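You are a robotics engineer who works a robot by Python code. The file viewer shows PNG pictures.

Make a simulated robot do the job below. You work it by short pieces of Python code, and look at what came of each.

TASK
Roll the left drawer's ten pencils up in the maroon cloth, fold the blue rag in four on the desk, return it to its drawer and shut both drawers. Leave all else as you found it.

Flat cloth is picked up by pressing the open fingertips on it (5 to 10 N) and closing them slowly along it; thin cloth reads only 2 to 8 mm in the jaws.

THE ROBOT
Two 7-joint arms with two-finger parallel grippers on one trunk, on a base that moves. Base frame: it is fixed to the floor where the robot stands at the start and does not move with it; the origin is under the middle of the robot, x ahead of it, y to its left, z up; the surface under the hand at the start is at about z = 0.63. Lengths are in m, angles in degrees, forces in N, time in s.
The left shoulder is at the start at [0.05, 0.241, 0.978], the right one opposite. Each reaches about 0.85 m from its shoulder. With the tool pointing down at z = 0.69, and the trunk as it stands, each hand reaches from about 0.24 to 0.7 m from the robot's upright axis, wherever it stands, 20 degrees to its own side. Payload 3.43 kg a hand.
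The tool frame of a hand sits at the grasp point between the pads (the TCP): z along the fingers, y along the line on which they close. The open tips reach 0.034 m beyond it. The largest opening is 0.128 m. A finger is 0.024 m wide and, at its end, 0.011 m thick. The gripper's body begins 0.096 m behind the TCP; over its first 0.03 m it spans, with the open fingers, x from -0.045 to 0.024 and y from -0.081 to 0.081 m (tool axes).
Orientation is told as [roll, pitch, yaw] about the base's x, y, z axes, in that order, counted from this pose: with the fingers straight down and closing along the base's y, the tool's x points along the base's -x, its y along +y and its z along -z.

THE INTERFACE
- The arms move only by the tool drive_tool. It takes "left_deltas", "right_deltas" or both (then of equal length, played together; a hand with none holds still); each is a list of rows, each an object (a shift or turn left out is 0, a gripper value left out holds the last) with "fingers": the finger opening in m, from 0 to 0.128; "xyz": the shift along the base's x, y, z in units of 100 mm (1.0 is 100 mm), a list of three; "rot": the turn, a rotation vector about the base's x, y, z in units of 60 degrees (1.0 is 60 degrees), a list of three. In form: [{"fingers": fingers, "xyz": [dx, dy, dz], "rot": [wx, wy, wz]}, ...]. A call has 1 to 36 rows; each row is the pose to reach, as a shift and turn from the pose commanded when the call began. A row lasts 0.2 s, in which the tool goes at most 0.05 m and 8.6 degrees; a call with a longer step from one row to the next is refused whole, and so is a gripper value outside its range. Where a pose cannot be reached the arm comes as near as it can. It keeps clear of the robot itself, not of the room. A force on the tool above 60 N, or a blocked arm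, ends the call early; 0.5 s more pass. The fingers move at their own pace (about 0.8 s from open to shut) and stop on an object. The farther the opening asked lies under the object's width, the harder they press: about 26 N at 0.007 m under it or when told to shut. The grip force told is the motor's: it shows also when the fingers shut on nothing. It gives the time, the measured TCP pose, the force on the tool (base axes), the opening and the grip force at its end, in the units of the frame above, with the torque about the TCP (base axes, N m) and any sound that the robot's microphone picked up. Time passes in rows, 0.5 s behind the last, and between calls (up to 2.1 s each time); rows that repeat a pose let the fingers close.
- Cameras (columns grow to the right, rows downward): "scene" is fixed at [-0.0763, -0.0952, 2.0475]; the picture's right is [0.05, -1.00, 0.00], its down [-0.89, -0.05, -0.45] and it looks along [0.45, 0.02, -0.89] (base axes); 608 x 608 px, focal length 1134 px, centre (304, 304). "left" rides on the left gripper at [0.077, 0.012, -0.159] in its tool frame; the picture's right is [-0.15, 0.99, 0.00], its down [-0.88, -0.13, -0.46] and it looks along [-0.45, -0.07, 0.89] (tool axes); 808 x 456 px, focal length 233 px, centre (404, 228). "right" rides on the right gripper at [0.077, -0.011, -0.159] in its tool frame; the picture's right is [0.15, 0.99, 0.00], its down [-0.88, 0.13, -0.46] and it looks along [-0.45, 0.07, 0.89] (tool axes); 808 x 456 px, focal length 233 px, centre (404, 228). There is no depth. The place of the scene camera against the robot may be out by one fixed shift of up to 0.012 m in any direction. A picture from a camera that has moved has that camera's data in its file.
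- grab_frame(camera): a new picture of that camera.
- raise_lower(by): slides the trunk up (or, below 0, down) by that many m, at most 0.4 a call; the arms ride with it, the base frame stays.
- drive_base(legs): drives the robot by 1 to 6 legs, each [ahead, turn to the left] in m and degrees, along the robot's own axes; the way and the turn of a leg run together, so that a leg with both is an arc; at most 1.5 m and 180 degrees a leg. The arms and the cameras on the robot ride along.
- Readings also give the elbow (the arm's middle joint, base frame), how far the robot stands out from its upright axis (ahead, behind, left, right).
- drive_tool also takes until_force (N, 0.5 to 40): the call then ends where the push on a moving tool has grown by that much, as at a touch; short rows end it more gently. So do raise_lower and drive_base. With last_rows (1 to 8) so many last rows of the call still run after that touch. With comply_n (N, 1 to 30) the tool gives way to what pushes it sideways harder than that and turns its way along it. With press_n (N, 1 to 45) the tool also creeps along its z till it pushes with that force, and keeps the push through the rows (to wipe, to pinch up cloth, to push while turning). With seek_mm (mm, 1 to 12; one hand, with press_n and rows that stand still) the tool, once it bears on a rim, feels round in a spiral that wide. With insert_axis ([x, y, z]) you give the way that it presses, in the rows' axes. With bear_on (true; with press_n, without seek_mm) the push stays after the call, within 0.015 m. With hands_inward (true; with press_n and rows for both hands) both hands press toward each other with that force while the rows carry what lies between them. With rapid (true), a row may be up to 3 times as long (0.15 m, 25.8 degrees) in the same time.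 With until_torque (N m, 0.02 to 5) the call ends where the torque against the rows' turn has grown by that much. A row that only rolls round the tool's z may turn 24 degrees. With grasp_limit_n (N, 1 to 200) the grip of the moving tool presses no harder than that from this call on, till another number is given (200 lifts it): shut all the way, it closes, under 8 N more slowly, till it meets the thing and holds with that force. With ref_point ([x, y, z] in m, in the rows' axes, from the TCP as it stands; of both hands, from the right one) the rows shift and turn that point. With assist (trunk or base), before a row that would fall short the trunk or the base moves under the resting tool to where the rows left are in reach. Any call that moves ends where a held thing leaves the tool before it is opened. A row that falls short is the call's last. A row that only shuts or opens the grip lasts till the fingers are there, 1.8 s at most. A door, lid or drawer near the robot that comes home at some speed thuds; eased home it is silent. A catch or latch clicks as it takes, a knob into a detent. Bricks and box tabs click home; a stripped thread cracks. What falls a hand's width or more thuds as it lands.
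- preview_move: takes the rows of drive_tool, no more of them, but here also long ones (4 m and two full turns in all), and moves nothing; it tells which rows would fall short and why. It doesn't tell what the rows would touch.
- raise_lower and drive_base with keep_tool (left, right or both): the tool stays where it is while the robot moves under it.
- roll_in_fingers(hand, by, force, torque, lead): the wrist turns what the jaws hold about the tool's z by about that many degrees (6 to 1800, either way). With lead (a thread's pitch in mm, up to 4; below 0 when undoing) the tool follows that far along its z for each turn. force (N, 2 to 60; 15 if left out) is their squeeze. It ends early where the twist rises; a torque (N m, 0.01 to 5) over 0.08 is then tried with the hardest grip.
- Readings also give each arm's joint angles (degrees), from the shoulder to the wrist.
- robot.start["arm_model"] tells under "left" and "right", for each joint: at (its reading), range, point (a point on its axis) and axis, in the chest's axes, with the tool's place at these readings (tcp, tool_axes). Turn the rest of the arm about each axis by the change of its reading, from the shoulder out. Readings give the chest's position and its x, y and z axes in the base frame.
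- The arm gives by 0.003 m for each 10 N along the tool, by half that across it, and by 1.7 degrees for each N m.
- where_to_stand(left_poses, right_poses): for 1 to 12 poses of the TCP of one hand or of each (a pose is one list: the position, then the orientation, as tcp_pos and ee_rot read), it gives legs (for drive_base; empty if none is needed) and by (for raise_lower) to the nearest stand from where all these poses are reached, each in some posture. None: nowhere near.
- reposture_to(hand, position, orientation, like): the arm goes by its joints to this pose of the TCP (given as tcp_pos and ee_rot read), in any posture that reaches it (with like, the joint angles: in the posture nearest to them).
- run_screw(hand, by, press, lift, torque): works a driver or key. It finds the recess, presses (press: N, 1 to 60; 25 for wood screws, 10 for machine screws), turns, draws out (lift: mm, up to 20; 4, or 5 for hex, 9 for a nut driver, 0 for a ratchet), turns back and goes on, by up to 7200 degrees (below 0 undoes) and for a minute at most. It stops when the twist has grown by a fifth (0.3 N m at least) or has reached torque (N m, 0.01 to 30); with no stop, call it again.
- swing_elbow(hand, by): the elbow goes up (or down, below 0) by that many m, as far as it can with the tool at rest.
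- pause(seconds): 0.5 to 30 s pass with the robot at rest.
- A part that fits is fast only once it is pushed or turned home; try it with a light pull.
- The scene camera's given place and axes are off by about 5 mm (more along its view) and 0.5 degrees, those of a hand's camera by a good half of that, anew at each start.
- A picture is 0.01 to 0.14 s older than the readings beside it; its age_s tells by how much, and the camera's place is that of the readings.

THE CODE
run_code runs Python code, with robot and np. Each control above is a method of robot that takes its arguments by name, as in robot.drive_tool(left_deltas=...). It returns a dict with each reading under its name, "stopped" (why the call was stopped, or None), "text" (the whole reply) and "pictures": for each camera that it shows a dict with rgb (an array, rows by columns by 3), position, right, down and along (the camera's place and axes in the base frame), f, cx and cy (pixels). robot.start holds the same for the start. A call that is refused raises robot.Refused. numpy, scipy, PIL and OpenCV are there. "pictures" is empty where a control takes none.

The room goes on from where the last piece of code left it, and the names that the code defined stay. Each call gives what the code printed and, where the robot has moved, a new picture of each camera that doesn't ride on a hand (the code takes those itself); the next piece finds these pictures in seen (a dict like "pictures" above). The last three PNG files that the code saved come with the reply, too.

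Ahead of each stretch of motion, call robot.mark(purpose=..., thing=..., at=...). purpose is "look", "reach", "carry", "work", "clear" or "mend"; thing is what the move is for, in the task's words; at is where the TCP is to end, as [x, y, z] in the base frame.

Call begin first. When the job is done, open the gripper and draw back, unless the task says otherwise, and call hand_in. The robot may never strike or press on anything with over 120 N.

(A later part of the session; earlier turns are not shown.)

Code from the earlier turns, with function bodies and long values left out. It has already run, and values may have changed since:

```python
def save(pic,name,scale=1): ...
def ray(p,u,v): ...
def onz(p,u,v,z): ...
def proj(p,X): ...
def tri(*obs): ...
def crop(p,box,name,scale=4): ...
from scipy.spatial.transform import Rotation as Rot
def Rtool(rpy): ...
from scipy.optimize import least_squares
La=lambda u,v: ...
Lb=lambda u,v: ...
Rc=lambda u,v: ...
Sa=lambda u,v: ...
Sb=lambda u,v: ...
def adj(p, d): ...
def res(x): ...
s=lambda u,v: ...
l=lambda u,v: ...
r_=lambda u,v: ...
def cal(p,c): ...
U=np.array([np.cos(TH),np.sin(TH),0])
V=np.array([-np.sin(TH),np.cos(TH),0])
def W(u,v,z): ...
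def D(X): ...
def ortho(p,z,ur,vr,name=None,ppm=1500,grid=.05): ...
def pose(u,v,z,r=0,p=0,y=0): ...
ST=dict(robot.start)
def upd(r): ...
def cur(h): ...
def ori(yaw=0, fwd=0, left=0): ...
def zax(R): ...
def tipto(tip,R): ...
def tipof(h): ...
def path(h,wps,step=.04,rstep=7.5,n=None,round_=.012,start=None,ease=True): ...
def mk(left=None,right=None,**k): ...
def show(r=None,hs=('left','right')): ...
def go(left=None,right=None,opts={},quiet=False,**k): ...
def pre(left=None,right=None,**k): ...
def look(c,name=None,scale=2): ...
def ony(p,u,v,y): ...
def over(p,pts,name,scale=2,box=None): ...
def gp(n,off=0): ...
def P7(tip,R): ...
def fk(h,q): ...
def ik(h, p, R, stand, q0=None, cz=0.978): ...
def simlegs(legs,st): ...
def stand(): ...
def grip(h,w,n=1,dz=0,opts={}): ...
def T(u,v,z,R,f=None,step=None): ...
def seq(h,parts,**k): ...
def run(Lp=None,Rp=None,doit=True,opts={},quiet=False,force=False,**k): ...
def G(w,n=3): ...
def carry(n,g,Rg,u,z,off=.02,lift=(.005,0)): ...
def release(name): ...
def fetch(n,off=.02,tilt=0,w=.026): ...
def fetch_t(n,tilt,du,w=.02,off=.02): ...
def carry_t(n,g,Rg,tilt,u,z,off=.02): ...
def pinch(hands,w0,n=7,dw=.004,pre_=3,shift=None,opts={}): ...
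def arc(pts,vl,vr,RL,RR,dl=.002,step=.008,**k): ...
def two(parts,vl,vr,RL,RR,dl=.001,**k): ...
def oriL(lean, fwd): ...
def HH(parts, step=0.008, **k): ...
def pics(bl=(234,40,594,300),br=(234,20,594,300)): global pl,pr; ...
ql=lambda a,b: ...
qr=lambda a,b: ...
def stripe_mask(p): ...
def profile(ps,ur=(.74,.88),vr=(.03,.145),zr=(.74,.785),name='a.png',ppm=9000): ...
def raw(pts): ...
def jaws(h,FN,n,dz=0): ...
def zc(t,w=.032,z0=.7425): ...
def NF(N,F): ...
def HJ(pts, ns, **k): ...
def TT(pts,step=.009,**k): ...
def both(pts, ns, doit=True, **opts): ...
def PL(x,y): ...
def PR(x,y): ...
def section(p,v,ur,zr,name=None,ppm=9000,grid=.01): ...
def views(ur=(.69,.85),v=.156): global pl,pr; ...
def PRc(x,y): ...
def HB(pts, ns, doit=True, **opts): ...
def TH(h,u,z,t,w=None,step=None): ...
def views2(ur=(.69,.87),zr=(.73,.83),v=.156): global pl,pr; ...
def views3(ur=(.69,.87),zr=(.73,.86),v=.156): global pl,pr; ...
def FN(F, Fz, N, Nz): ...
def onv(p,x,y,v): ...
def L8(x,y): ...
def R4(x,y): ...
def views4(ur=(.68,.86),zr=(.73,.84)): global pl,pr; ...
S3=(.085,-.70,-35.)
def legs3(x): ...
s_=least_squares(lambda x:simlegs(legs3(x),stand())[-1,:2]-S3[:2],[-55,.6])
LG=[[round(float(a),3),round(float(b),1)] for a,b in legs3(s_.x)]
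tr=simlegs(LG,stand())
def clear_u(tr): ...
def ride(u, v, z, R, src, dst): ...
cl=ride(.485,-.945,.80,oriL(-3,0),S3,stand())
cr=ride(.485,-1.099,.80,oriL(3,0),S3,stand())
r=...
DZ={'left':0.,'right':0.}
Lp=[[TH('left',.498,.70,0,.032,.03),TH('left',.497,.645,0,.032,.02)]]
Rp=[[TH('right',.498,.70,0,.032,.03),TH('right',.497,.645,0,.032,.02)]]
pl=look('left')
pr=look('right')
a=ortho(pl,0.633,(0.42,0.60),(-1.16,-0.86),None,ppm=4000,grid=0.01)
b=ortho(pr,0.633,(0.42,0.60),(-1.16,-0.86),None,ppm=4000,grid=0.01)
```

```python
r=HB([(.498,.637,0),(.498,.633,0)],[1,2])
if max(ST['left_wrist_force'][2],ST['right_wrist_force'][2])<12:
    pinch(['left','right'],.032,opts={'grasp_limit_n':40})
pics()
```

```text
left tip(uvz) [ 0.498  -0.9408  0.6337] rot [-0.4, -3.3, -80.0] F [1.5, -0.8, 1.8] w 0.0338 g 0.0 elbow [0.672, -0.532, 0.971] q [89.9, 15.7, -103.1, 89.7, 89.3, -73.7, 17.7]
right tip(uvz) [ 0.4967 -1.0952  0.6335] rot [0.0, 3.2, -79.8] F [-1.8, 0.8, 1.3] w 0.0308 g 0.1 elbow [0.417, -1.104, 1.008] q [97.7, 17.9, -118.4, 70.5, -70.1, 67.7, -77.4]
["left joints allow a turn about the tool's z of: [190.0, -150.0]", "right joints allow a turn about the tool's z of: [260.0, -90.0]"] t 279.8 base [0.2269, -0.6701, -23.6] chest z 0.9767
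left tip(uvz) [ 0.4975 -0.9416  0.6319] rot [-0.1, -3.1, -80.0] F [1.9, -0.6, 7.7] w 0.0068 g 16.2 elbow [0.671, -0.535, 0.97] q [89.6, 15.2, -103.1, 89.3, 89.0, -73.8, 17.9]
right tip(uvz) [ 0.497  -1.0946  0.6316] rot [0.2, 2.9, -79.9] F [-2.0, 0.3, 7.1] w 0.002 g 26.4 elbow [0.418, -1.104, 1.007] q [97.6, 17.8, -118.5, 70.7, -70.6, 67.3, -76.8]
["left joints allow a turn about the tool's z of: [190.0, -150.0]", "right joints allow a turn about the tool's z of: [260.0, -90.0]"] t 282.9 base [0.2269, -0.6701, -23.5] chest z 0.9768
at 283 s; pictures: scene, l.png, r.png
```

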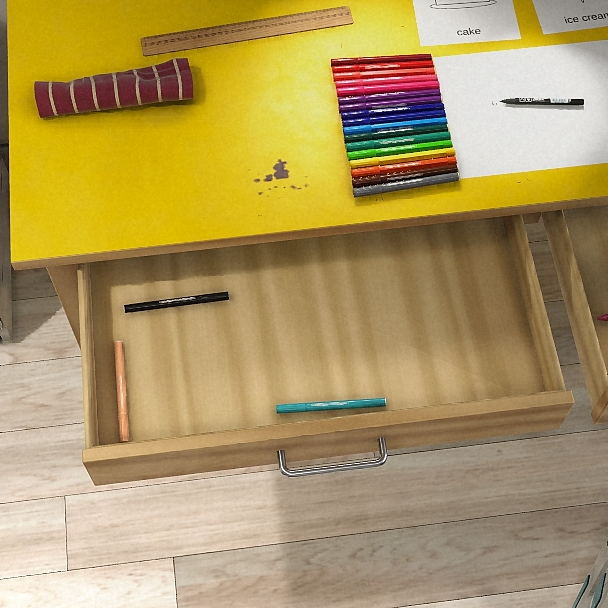

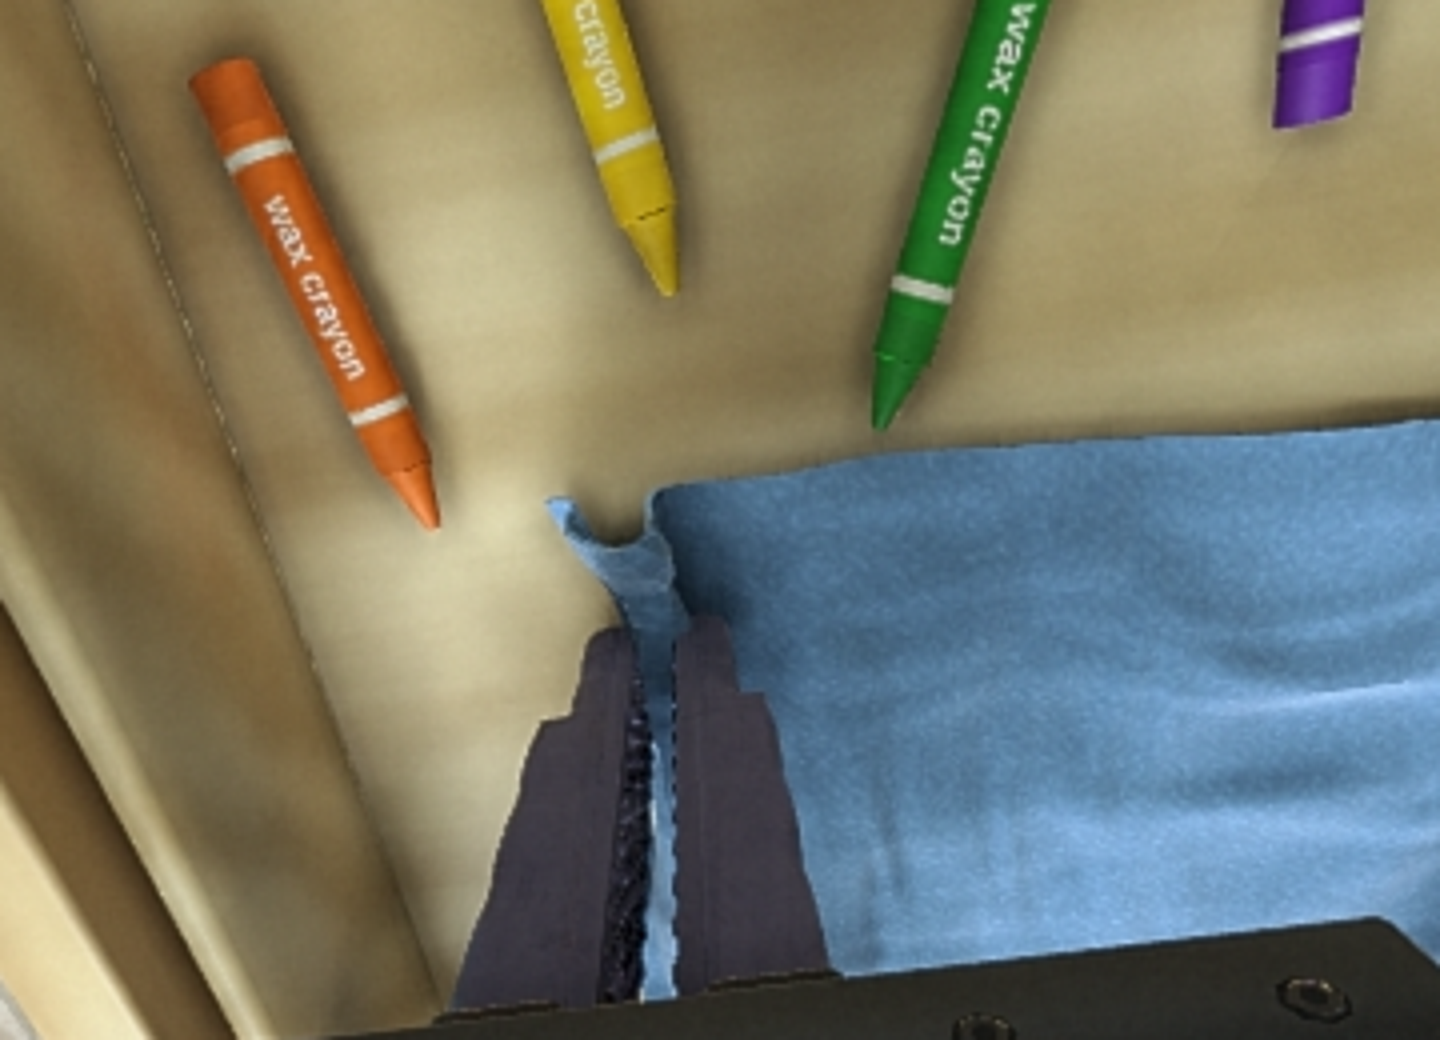

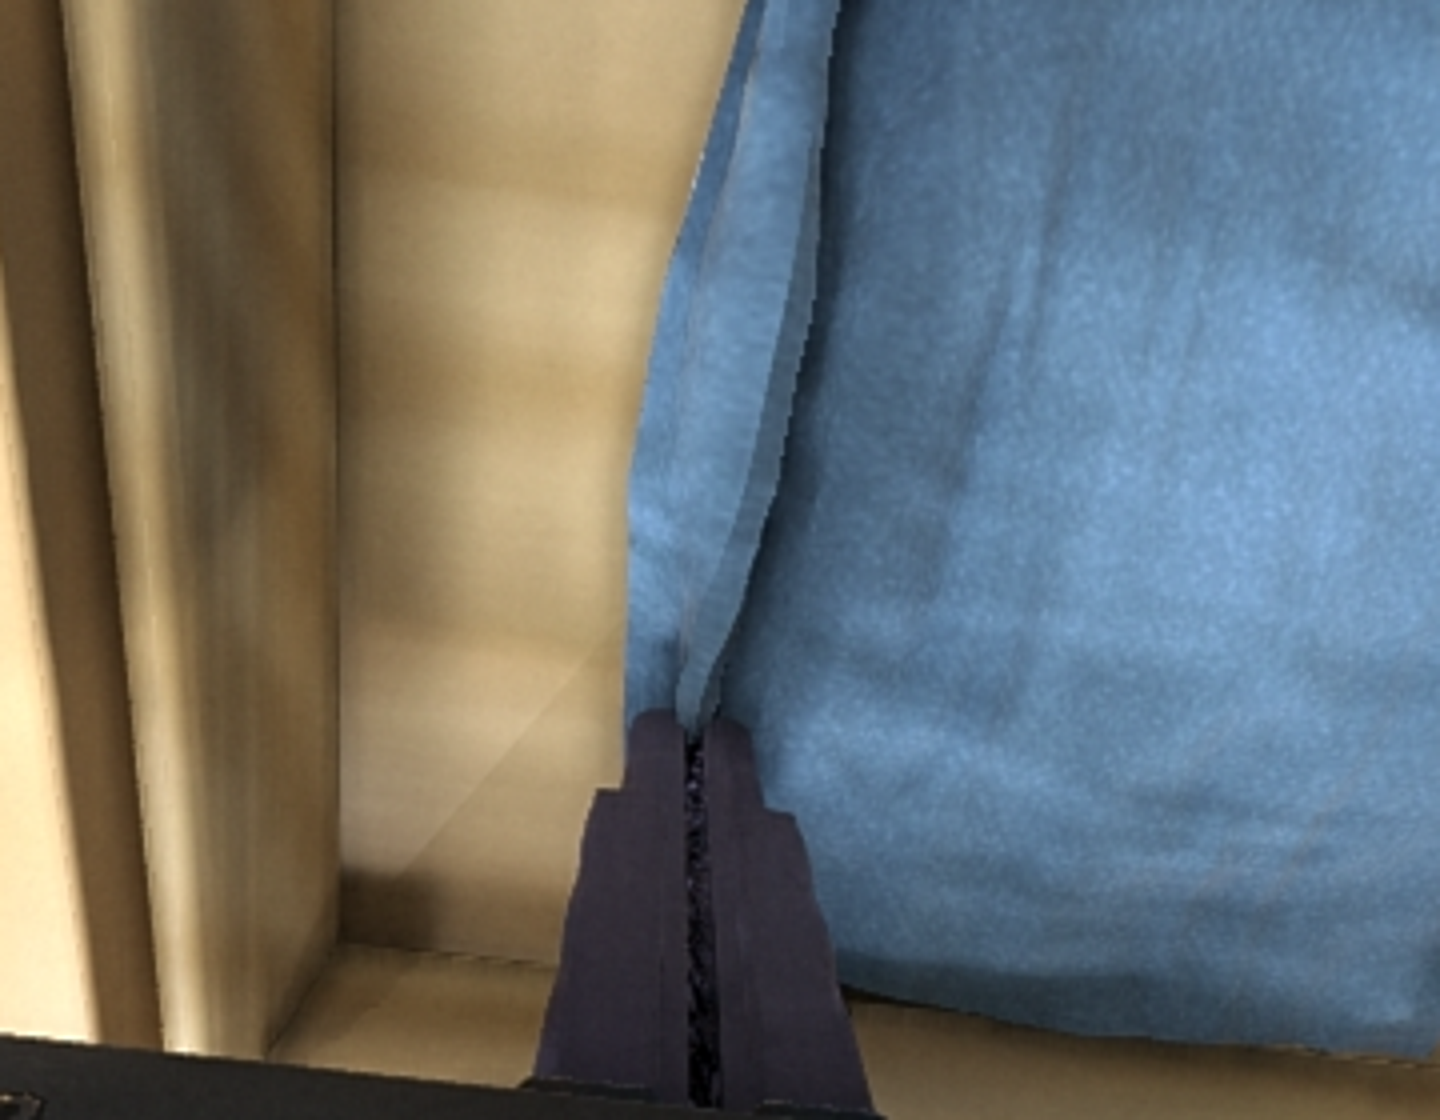

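```python
LEAN={'left':-3,'right':3};OFF={'left':.077,'right':-.077}
def RB(pts,ns,doit=True,ease=False,**opts):
    # both hands as one rigid pair through (u,v,z,yaw,turn) of the point between the tips
    tl,tr=tipof('left'),tipof('right');c=D((tl+tr)/2);d_=D(tl-tr);y0=np.degrees(np.arctan2(-d_[0],d_[1]))
    z=(zax(cur('left')[1])+zax(cur('right')[1]))/2;z=D(Rot.from_euler('z',-y0,degrees=True).apply(z))
    K=np.array([(c[0],c[1],c[2],y0,np.degrees(np.arctan2(z[0],-z[2])))]+[p[:5] for p in pts]);A=[];Fs=[]
    for j,n in enumerate(ns):
        for t in np.arange(1,n+1)/n: A.append(K[j]*(1-t)+K[j+1]*t);Fs.append(pts[j][5] if len(pts[j])>5 else None)
    A=np.array(A)
    if ease:
        E=np.r_[[K[0]]*2,A,[A[-1]]*3];A=(E[:-2]*.25+E[1:-1]*.5+E[2:]*.25)[:-1];Fs=[Fs[0]]+Fs+[Fs[-1]]
    d={}
    for h in ('left','right'):
        p0,Rs=cur(h);rows=[]
        for (u,v,z,y,t),f in zip(A,Fs):
            Z=Rot.from_euler('z',y,degrees=True);R=Z*oriL(LEAN[h],t);tp=W(u,v,z+DZ[h])+Z.apply(V*OFF[h])
            row={'xyz':((tipto(tp,R)-p0)*10).round(5).tolist(),'rot':(np.degrees((R*Rs.inv()).as_rotvec())/60).round(5).tolist()}
            if f is not None: row['fingers']=f
            rows.append(row)
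        d[h+'_deltas']=rows
    t=robot.preview_move(**d)['text']
    if 'every row is in reach' not in t or not doit: print('PREVIEW',t);return None
    r=upd(robot.drive_tool(**d,**opts));show(r);return r
OFF={'left':.0765,'right':-.0765}
robot.mark(purpose='carry',thing='blue rag',at=[float(x) for x in tipto(W(.62,-.19,.96),oriL(3,20))])
RB([(.499,-1.0185,.645,0,0,0.),(.505,-1.019,.69,0,2,0.)],[1,2])
pics()
```

```text
left tip(uvz) [ 0.5055 -0.9421  0.688 ] rot [1.8, -2.9, -80.1] F [0.2, -0.3, 0.6] w 0.0068 g 16.0 elbow [0.671, -0.531, 0.999] q [94.8, 15.9, -99.4, 90.8, 91.9, -79.6, 18.1]
right tip(uvz) [ 0.5044 -1.0958  0.687 ] rot [1.7, 3.2, -79.9] F [-2.3, 0.3, 0.0] w 0.002 g 25.6 elbow [0.409, -1.109, 1.033] q [102.5, 19.3, -115.5, 72.2, -68.8, 71.6, -76.9]
["left joints allow a turn about the tool's z of: [190.0, -150.0]", "right joints allow a turn about the tool's z of: [260.0, -90.0]"] t 284.1 base [0.2269, -0.6701, -23.6] chest z 0.9766
at 284 s; pictures: scene, l.png, r.png
```

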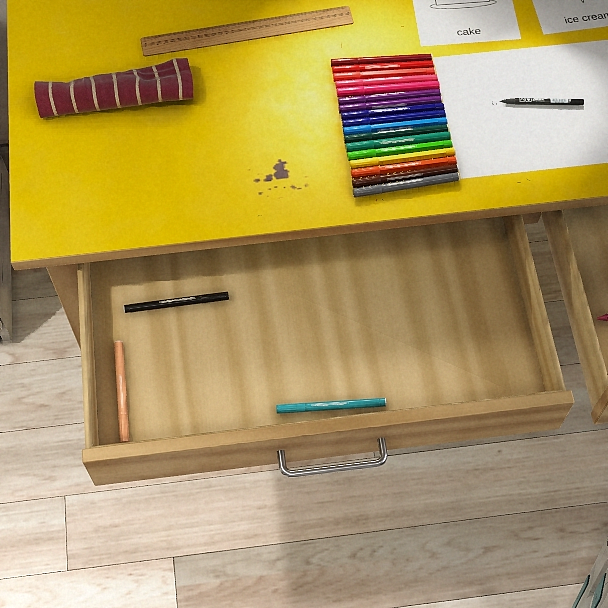

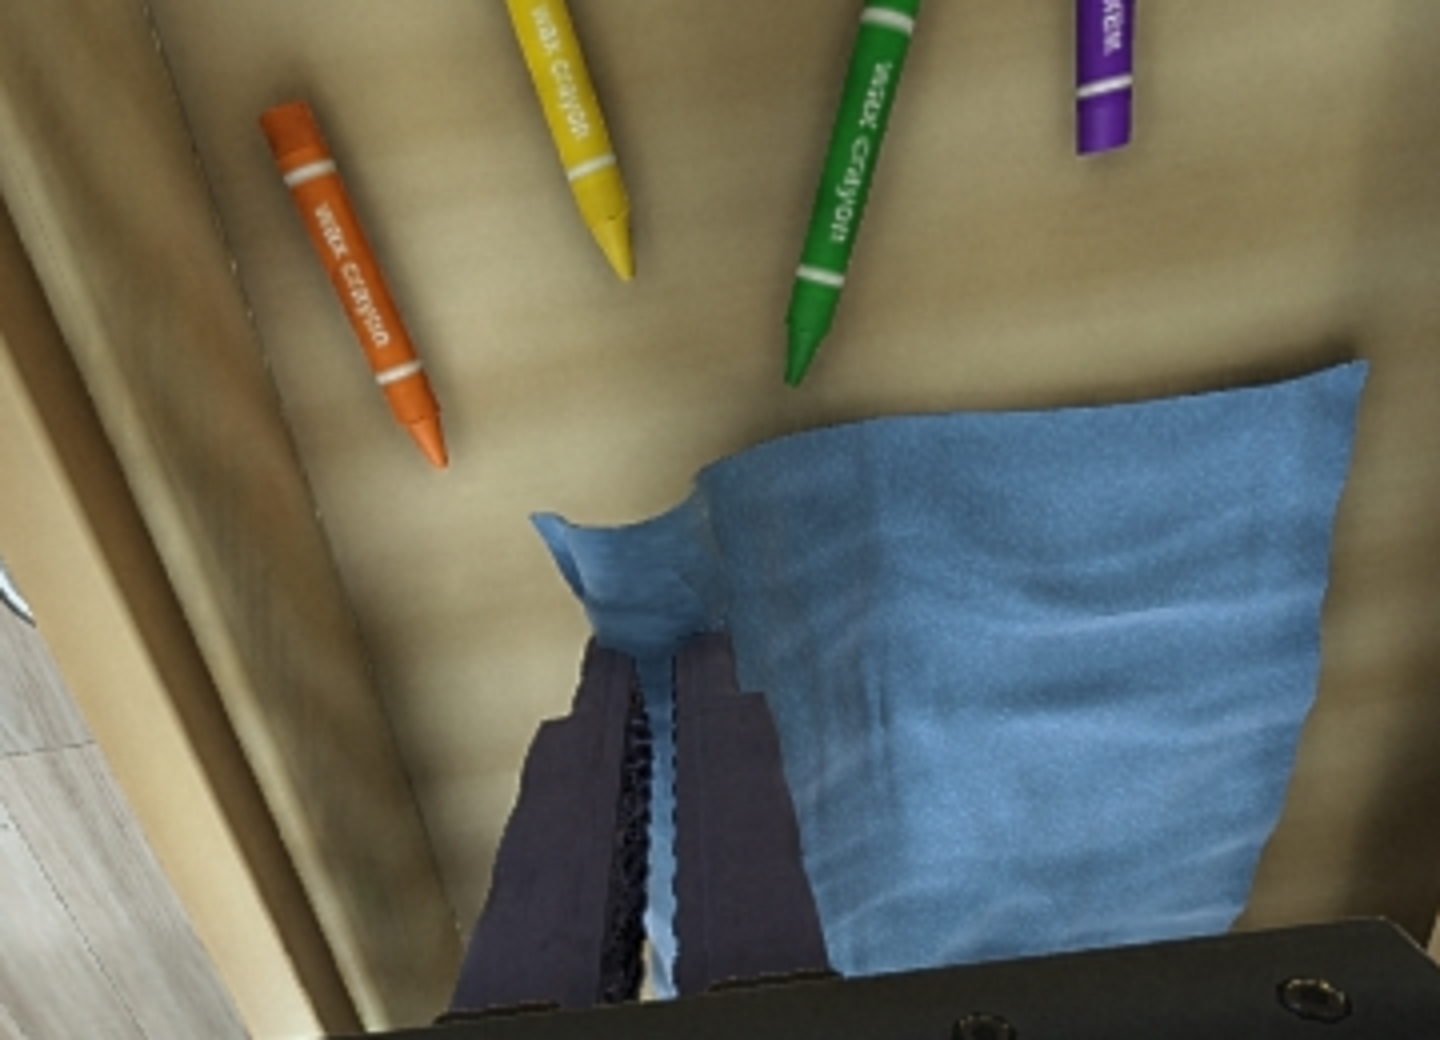

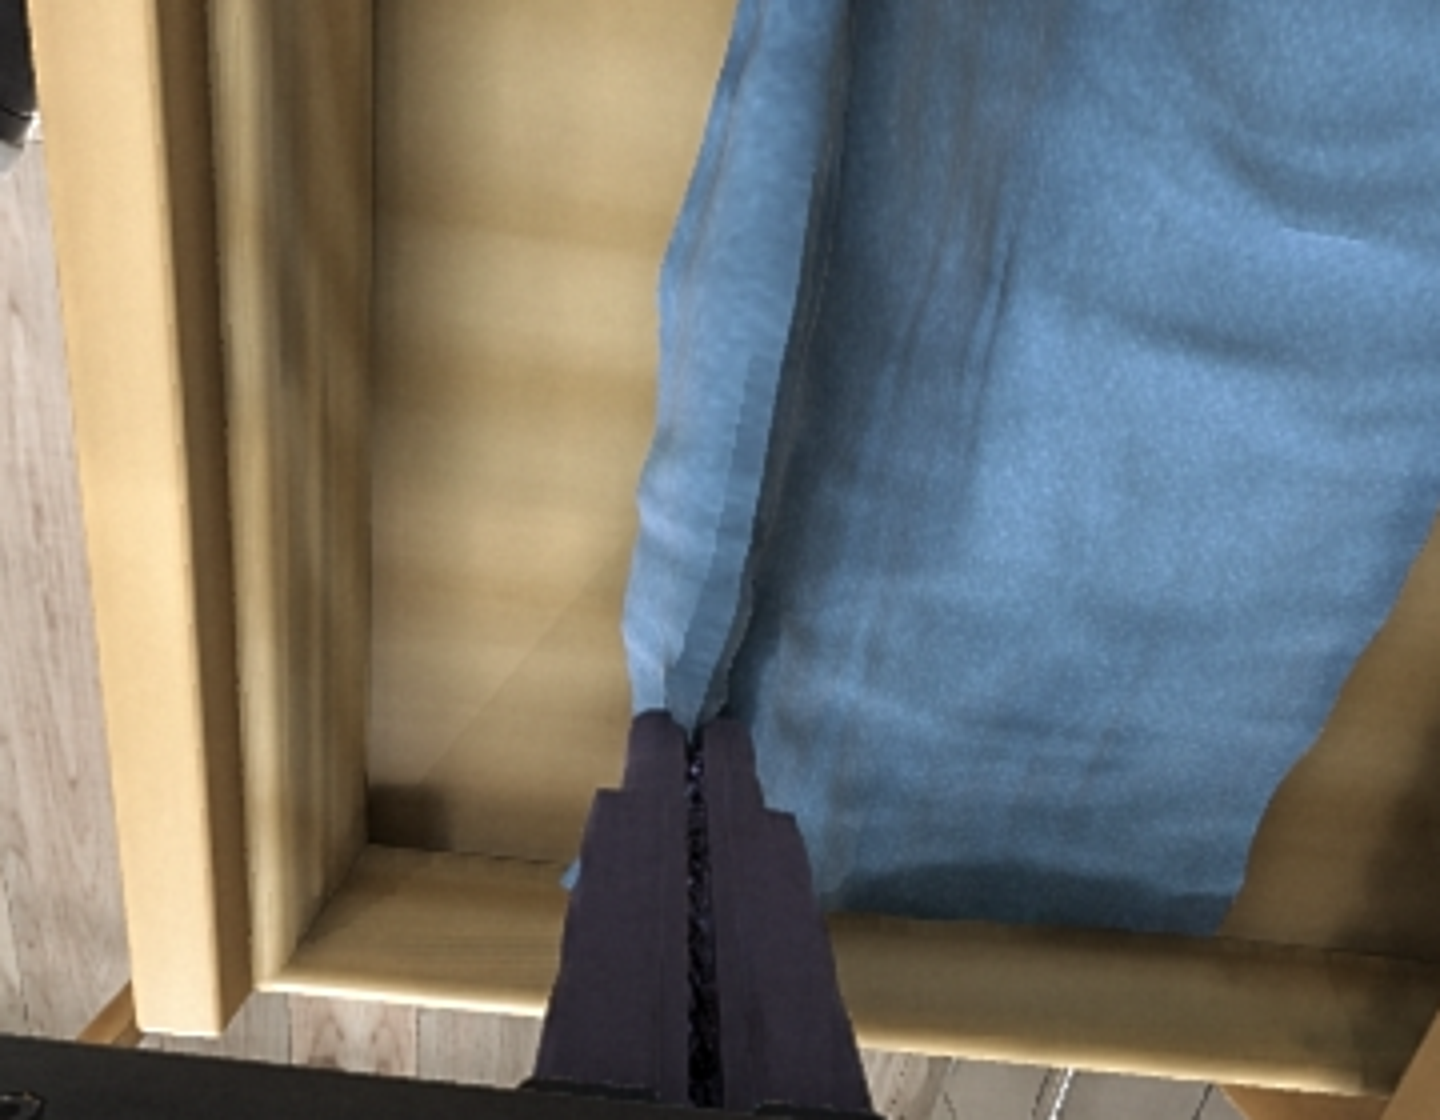

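```python
S2=(.175,-.28,5.)
q=ride(.60,-.115,.965,Rot.identity(),S2,stand());yw=stand()[2]-S2[2];print(q[:3],yw)
RB([(.525,-1.018,.80,0,6),(.535,-1.012,.90,0,11),(.538,-.985,.95,-5,13),(q[0],q[1],.965,yw,15)],[4,3,2,6],ease=True)
def legs2(x): return [[-.15,-56.],[x[0],0.],[.11,80.],[x[1],S2[2]-stand()[2]-24.]]
s_=least_squares(lambda x:simlegs(legs2(x),stand())[-1,:2]-S2[:2],[-.35,.07])
LG=[[round(float(a),3),round(float(b),1)] for a,b in legs2(s_.x)];tr=simlegs(LG,stand());print(LG,tr[19::20].round(3));print(clear_u(tr)[::5].round(3))
pl=look('left');pr=look('right');save(pl,'l.png',2);save(pr,'r.png',2)
```

```text
(np.float64(0.5421863342350467), np.float64(-0.8354979506523841), 0.965) -38.6
left tip(uvz) [ 0.5899 -0.7755  0.9643] rot [14.9, -2.8, -119.4] F [0.6, 0.4, 1.2] w 0.007 g 16.0 elbow [0.632, -0.351, 1.086] q [118.4, 47.5, -78.5, 102.8, 106.8, -105.2, -35.6]
right tip(uvz) [ 0.4943 -0.8943  0.9647] rot [15.2, 3.2, -117.6] F [-1.5, -0.5, 0.5] w 0.002 g 26.3 elbow [0.361, -0.988, 1.212] q [140.5, 2.6, -105.0, 81.2, -52.6, 82.6, -13.3]
["left joints allow a turn about the tool's z of: [140.0, -210.0]", "right joints allow a turn about the tool's z of: [130.0, -160.0]"] t 288.0 base [0.2268, -0.6701, -23.6] chest z 0.976
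[[-0.15, -56.0], [-0.373, 0.0], [0.11, 80.0], [0.074, 14.6]] [[ 3.80e-02 -5.73e-01 -8.96e+01]
 [ 3.60e-02 -2.00e-01 -8.96e+01]
 [ 1.02e-01 -2.77e-01 -9.60e+00]
 [ 1.75e-01 -2.80e-01  5.00e+00]]
[0.332 0.317 0.294 0.266 0.239 0.239 0.238 0.237 0.246 0.283 0.299 0.293
 0.274 0.281 0.287 0.308]
at 290 s; pictures: scene, l.png, r.png
```

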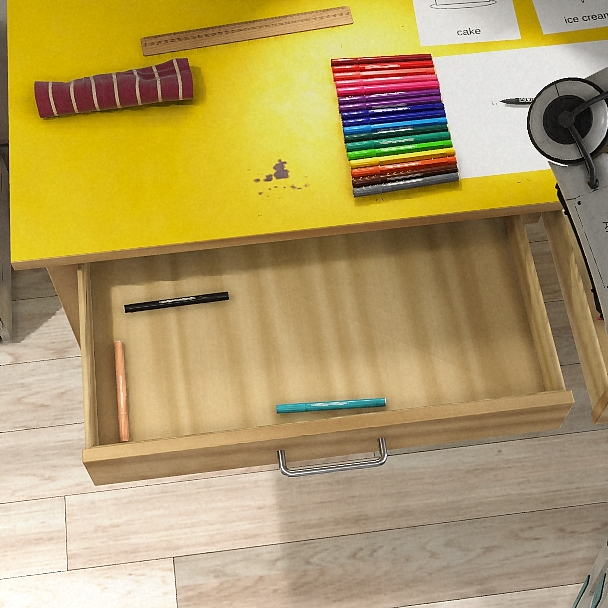

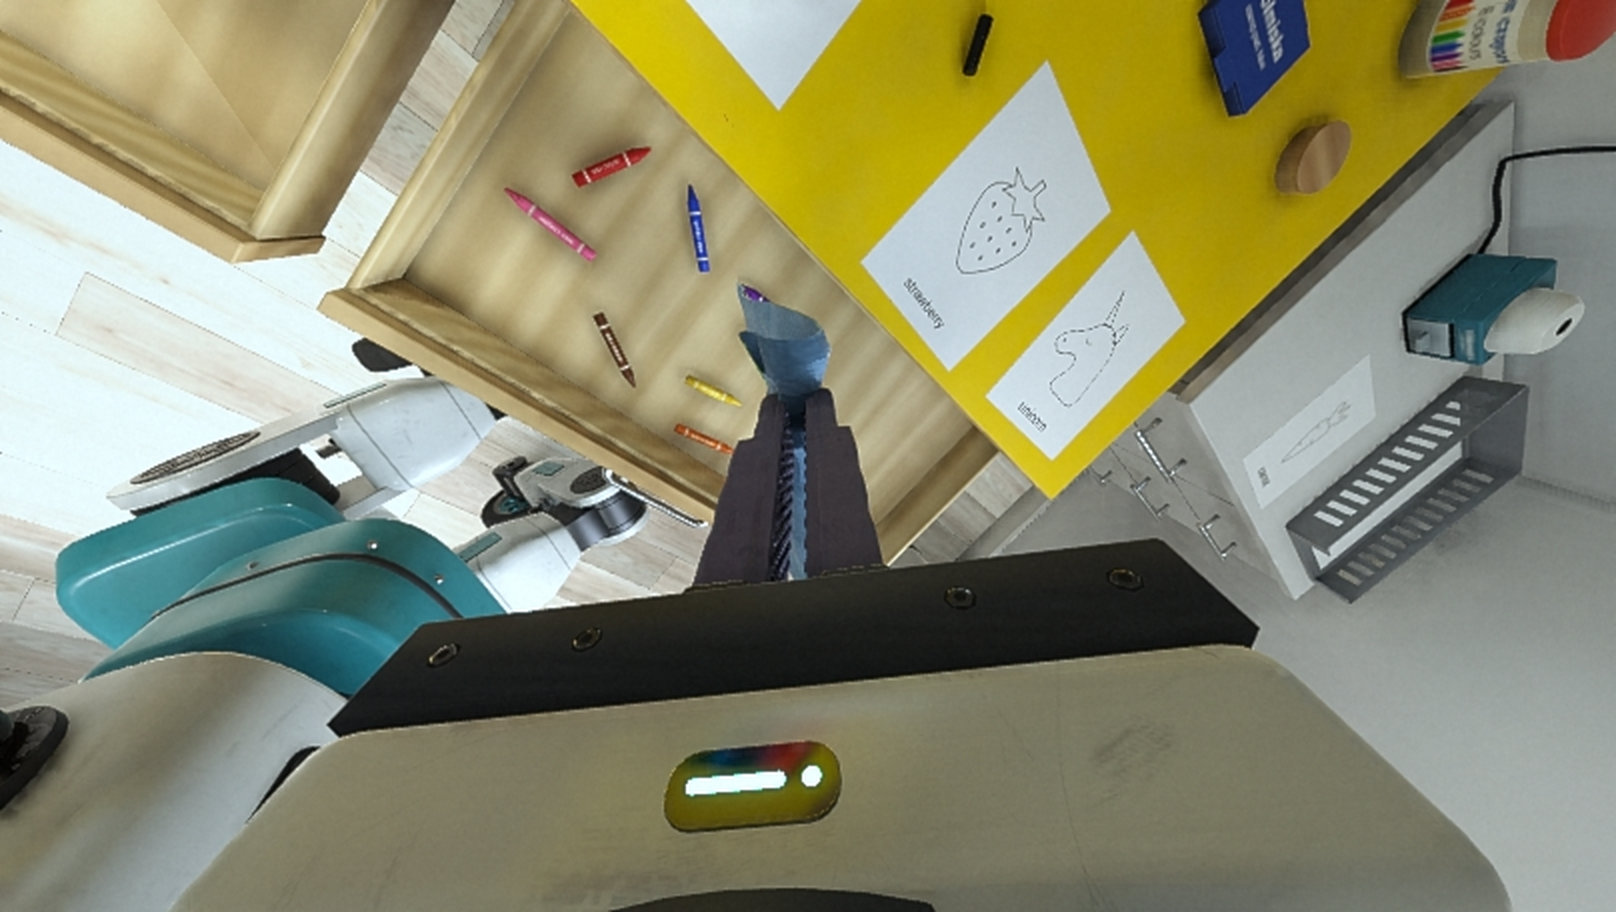

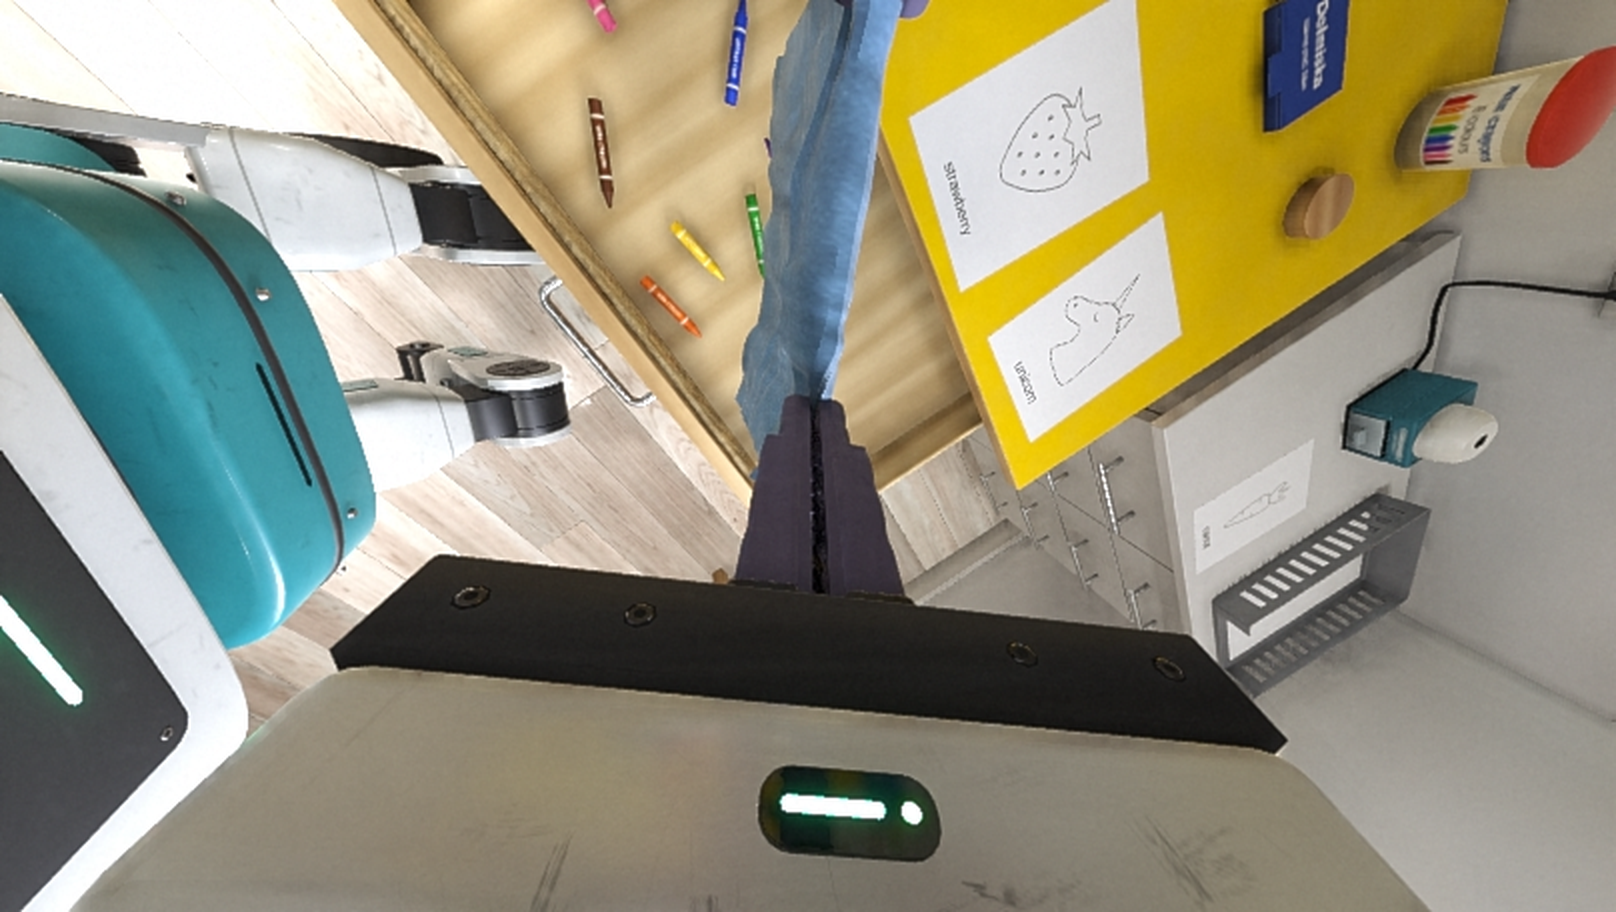

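```python
r=upd(robot.drive_base(legs=LG));show(r);print(stand())
pl=look('left');pr=look('right');save(pl,'l.png',2);save(pr,'r.png',2)
```

```text
left tip(uvz) [ 0.6043 -0.0415  0.965 ] rot [15.0, -2.8, -81.4] F [-0.1, -0.7, 0.9] w 0.0068 g 16.2 elbow [0.346, 0.257, 1.086] q [118.3, 47.6, -78.2, 102.9, 106.8, -105.3, -35.5]
right tip(uvz) [ 0.6028 -0.1949  0.9642] rot [15.1, 3.0, -79.5] F [-1.6, 0.1, 0.9] w 0.002 g 25.8 elbow [0.525, -0.412, 1.212] q [140.3, 2.6, -104.9, 81.1, -52.7, 82.8, -13.5]
[] t 299.2 base [0.2203, -0.2428, 14.4] chest z 0.976
(np.float64(0.1748), np.float64(-0.2774), 4.4)
at 301 s; pictures: scene, l.png, r.png
```

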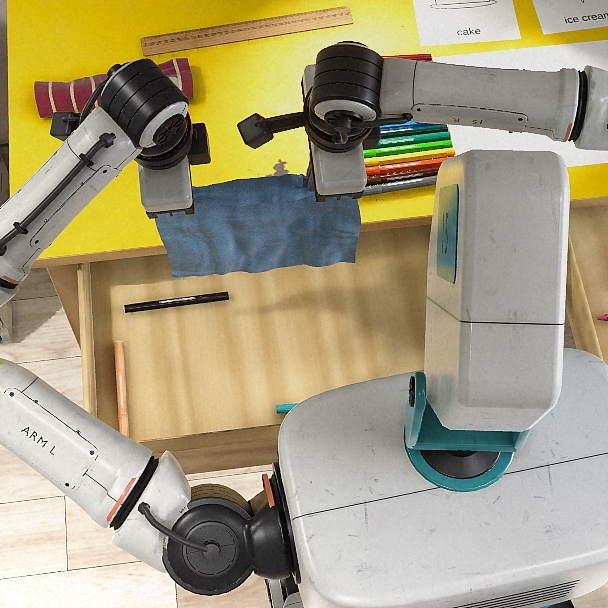

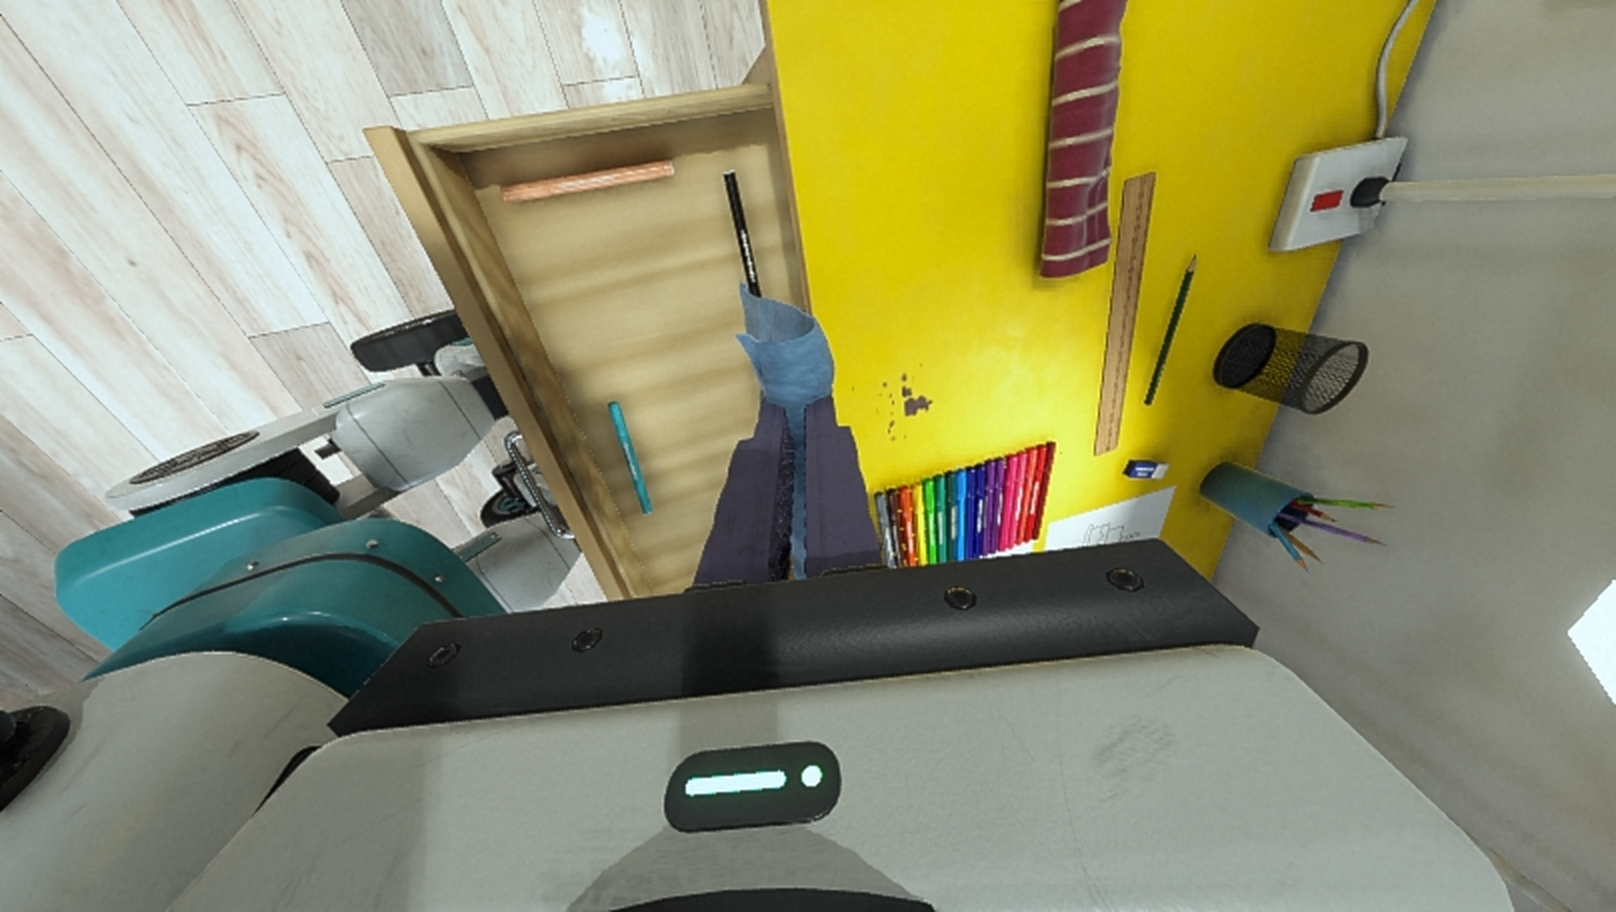

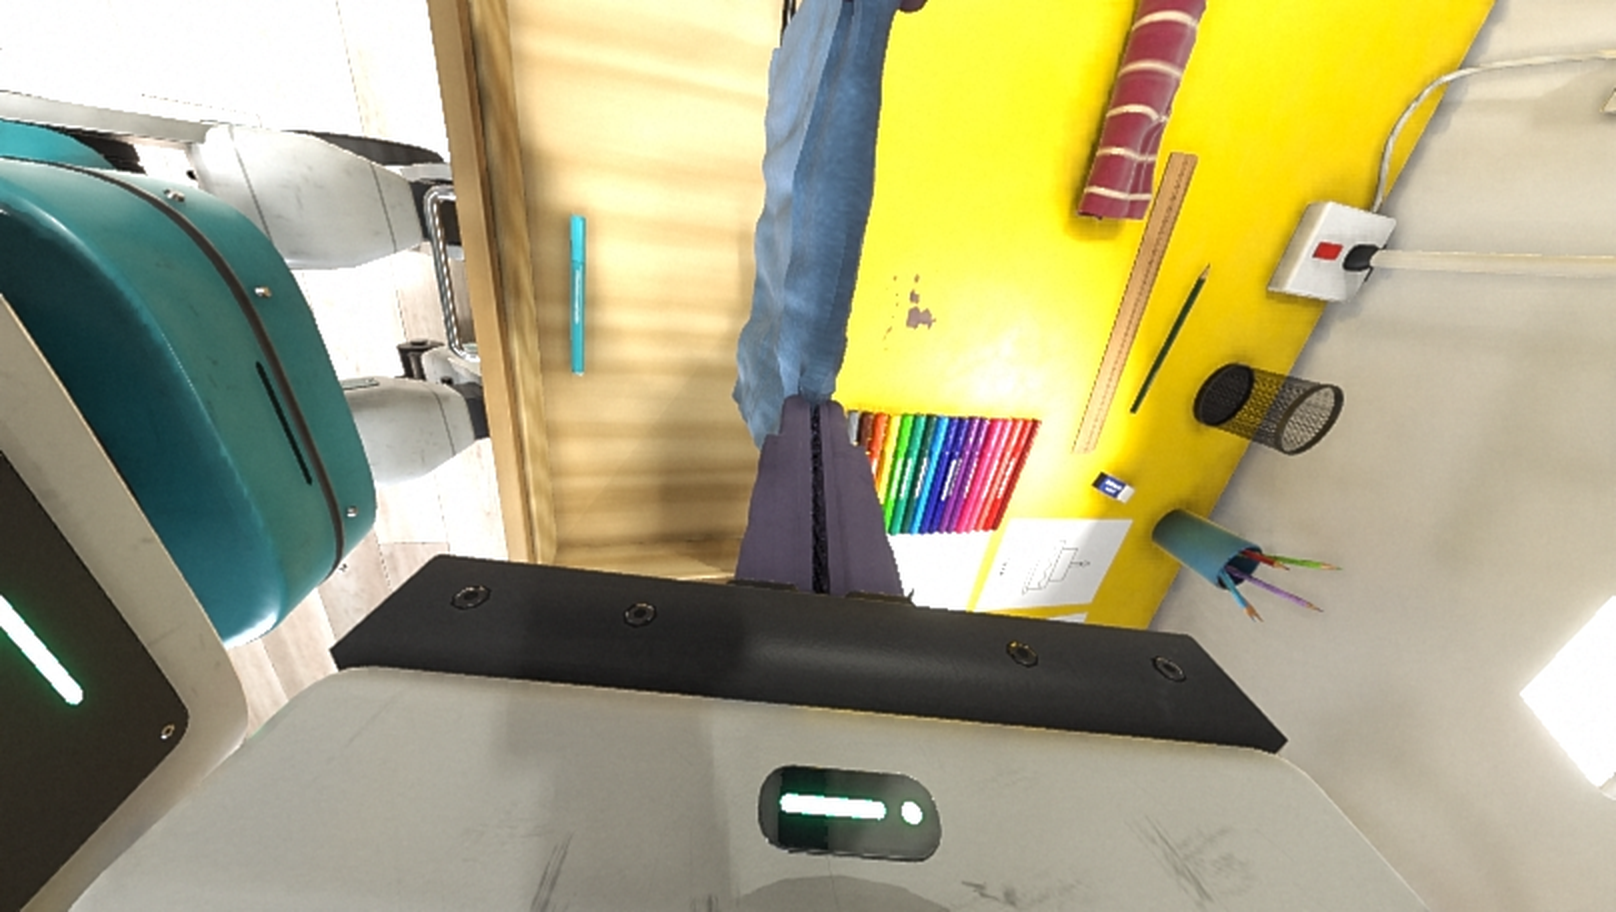

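```python
ps=look('scene');crop(ps,(130,160,390,300),'sc.png',5)
X,e=tri((ps,172,276.5),(pl,741/2,283/2));print(D(X),e)
def onu(p,x,y,u):
    o,d=ray(p,x,y);t=(u-o@U)/(d@U);return D(o+t*d).round(4)
for x,y in ((172,276.5),(230,274),(290,266),(355,262)):
    print([onu(ps,x,y,u).tolist() for u in (.60,.61,.62)])
ortho(pl,0.74,(0.62,1.0),(-0.32,0.2),'o.png',ppm=2200,grid=0.02)
```

```text
[ 0.61318565 -0.01053868  0.762     ] [0.0008, 0.0008]
[[0.6, -0.0112, 0.7852], [0.61, -0.0101, 0.767], [0.62, -0.0091, 0.7488]]
[[0.6, -0.0839, 0.7748], [0.61, -0.0839, 0.7565], [0.62, -0.0839, 0.7381]]
[[0.6, -0.1607, 0.7782], [0.61, -0.1618, 0.7599], [0.62, -0.1629, 0.7416]]
[[0.6, -0.2446, 0.7695], [0.61, -0.2469, 0.7511], [0.62, -0.2492, 0.7327]]
at 301 s; pictures: sc.png, o.png
```

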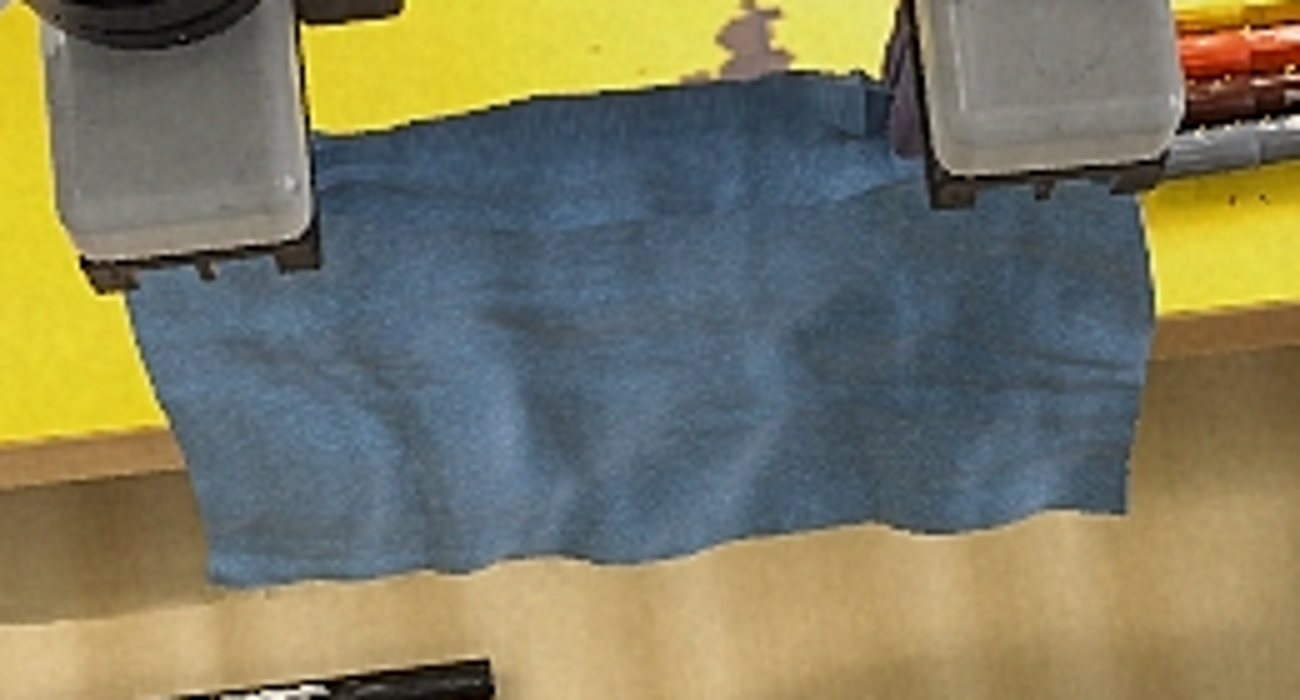

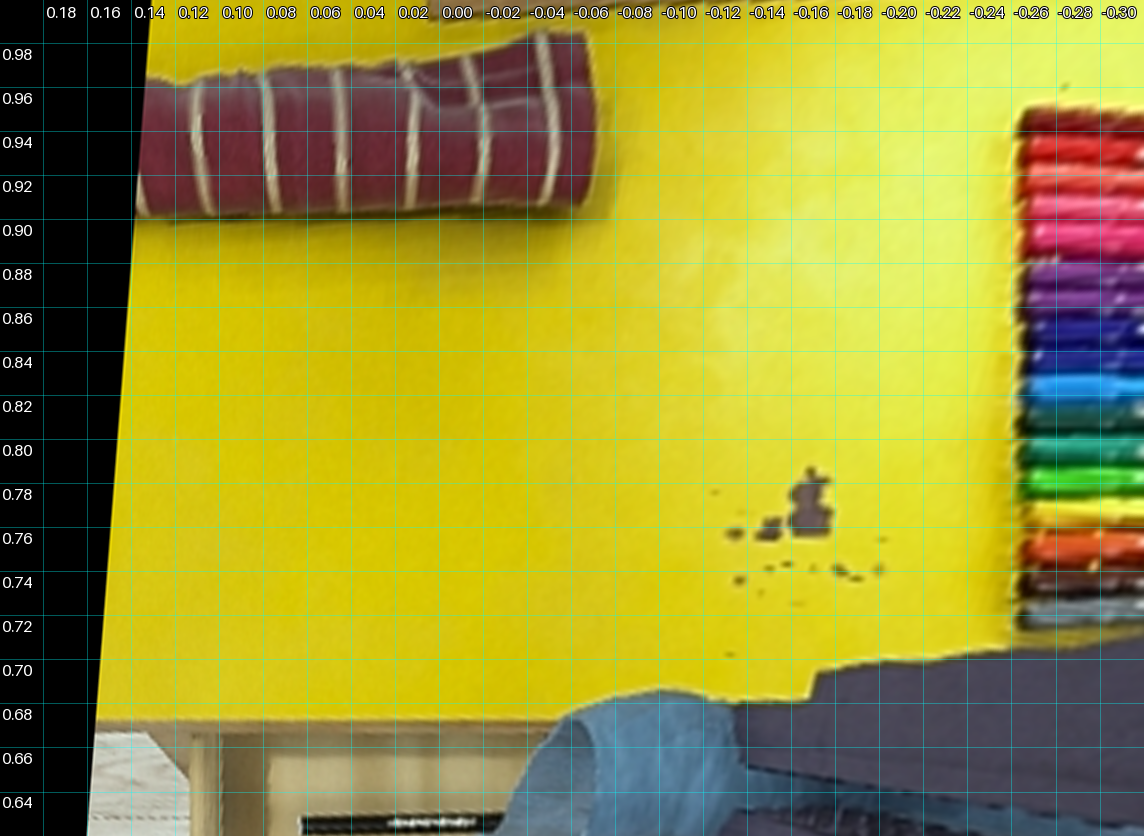

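```python
VC=-.097
robot.mark(purpose='carry',thing='blue rag',at=[float(x) for x in tipto(W(.81,VC-.077,.82),oriL(3,32))])
RB([(.655,VC,.912,0,20),(.72,VC,.880,0,25),(.785,VC,.838,0,30),(.808,VC,.822,0,32)],[3,3,3,2],ease=True)
def views5(z=.745,ur=(.60,.90),vr=(-.30,.08)):
    global pl,pr,ps
    pl=look('left');pr=look('right');ps=look('scene')
    ortho(ps,z,ur,vr,'os.png',ppm=2500,grid=.02);ortho(pl,z,ur,vr,'ol.png',ppm=2500,grid=.02);ortho(pr,z,ur,vr,'or.png',ppm=2500,grid=.02)
views5()
```

```text
left tip(uvz) [ 0.8084 -0.0203  0.8219] rot [31.8, -2.6, -81.7] F [-1.4, 1.5, 1.1] w 0.0068 g 15.9 elbow [0.394, 0.249, 1.006] q [96.9, 42.7, -86.5, 88.3, 75.9, -72.4, -47.6]
right tip(uvz) [ 0.8086 -0.1728  0.8221] rot [32.0, 2.5, -78.4] F [-2.0, -0.4, 0.4] w 0.002 g 25.8 elbow [0.578, -0.34, 1.116] q [119.4, -8.2, -123.3, 63.3, -76.1, 59.0, -17.7]
["left joints allow a turn about the tool's z of: [120.0, -220.0]", "right joints allow a turn about the tool's z of: [160.0, -150.0]"] t 303.5 base [0.2205, -0.2427, 14.4] chest z 0.9763
at 304 s; pictures: scene, os.png, ol.png, or.png
```

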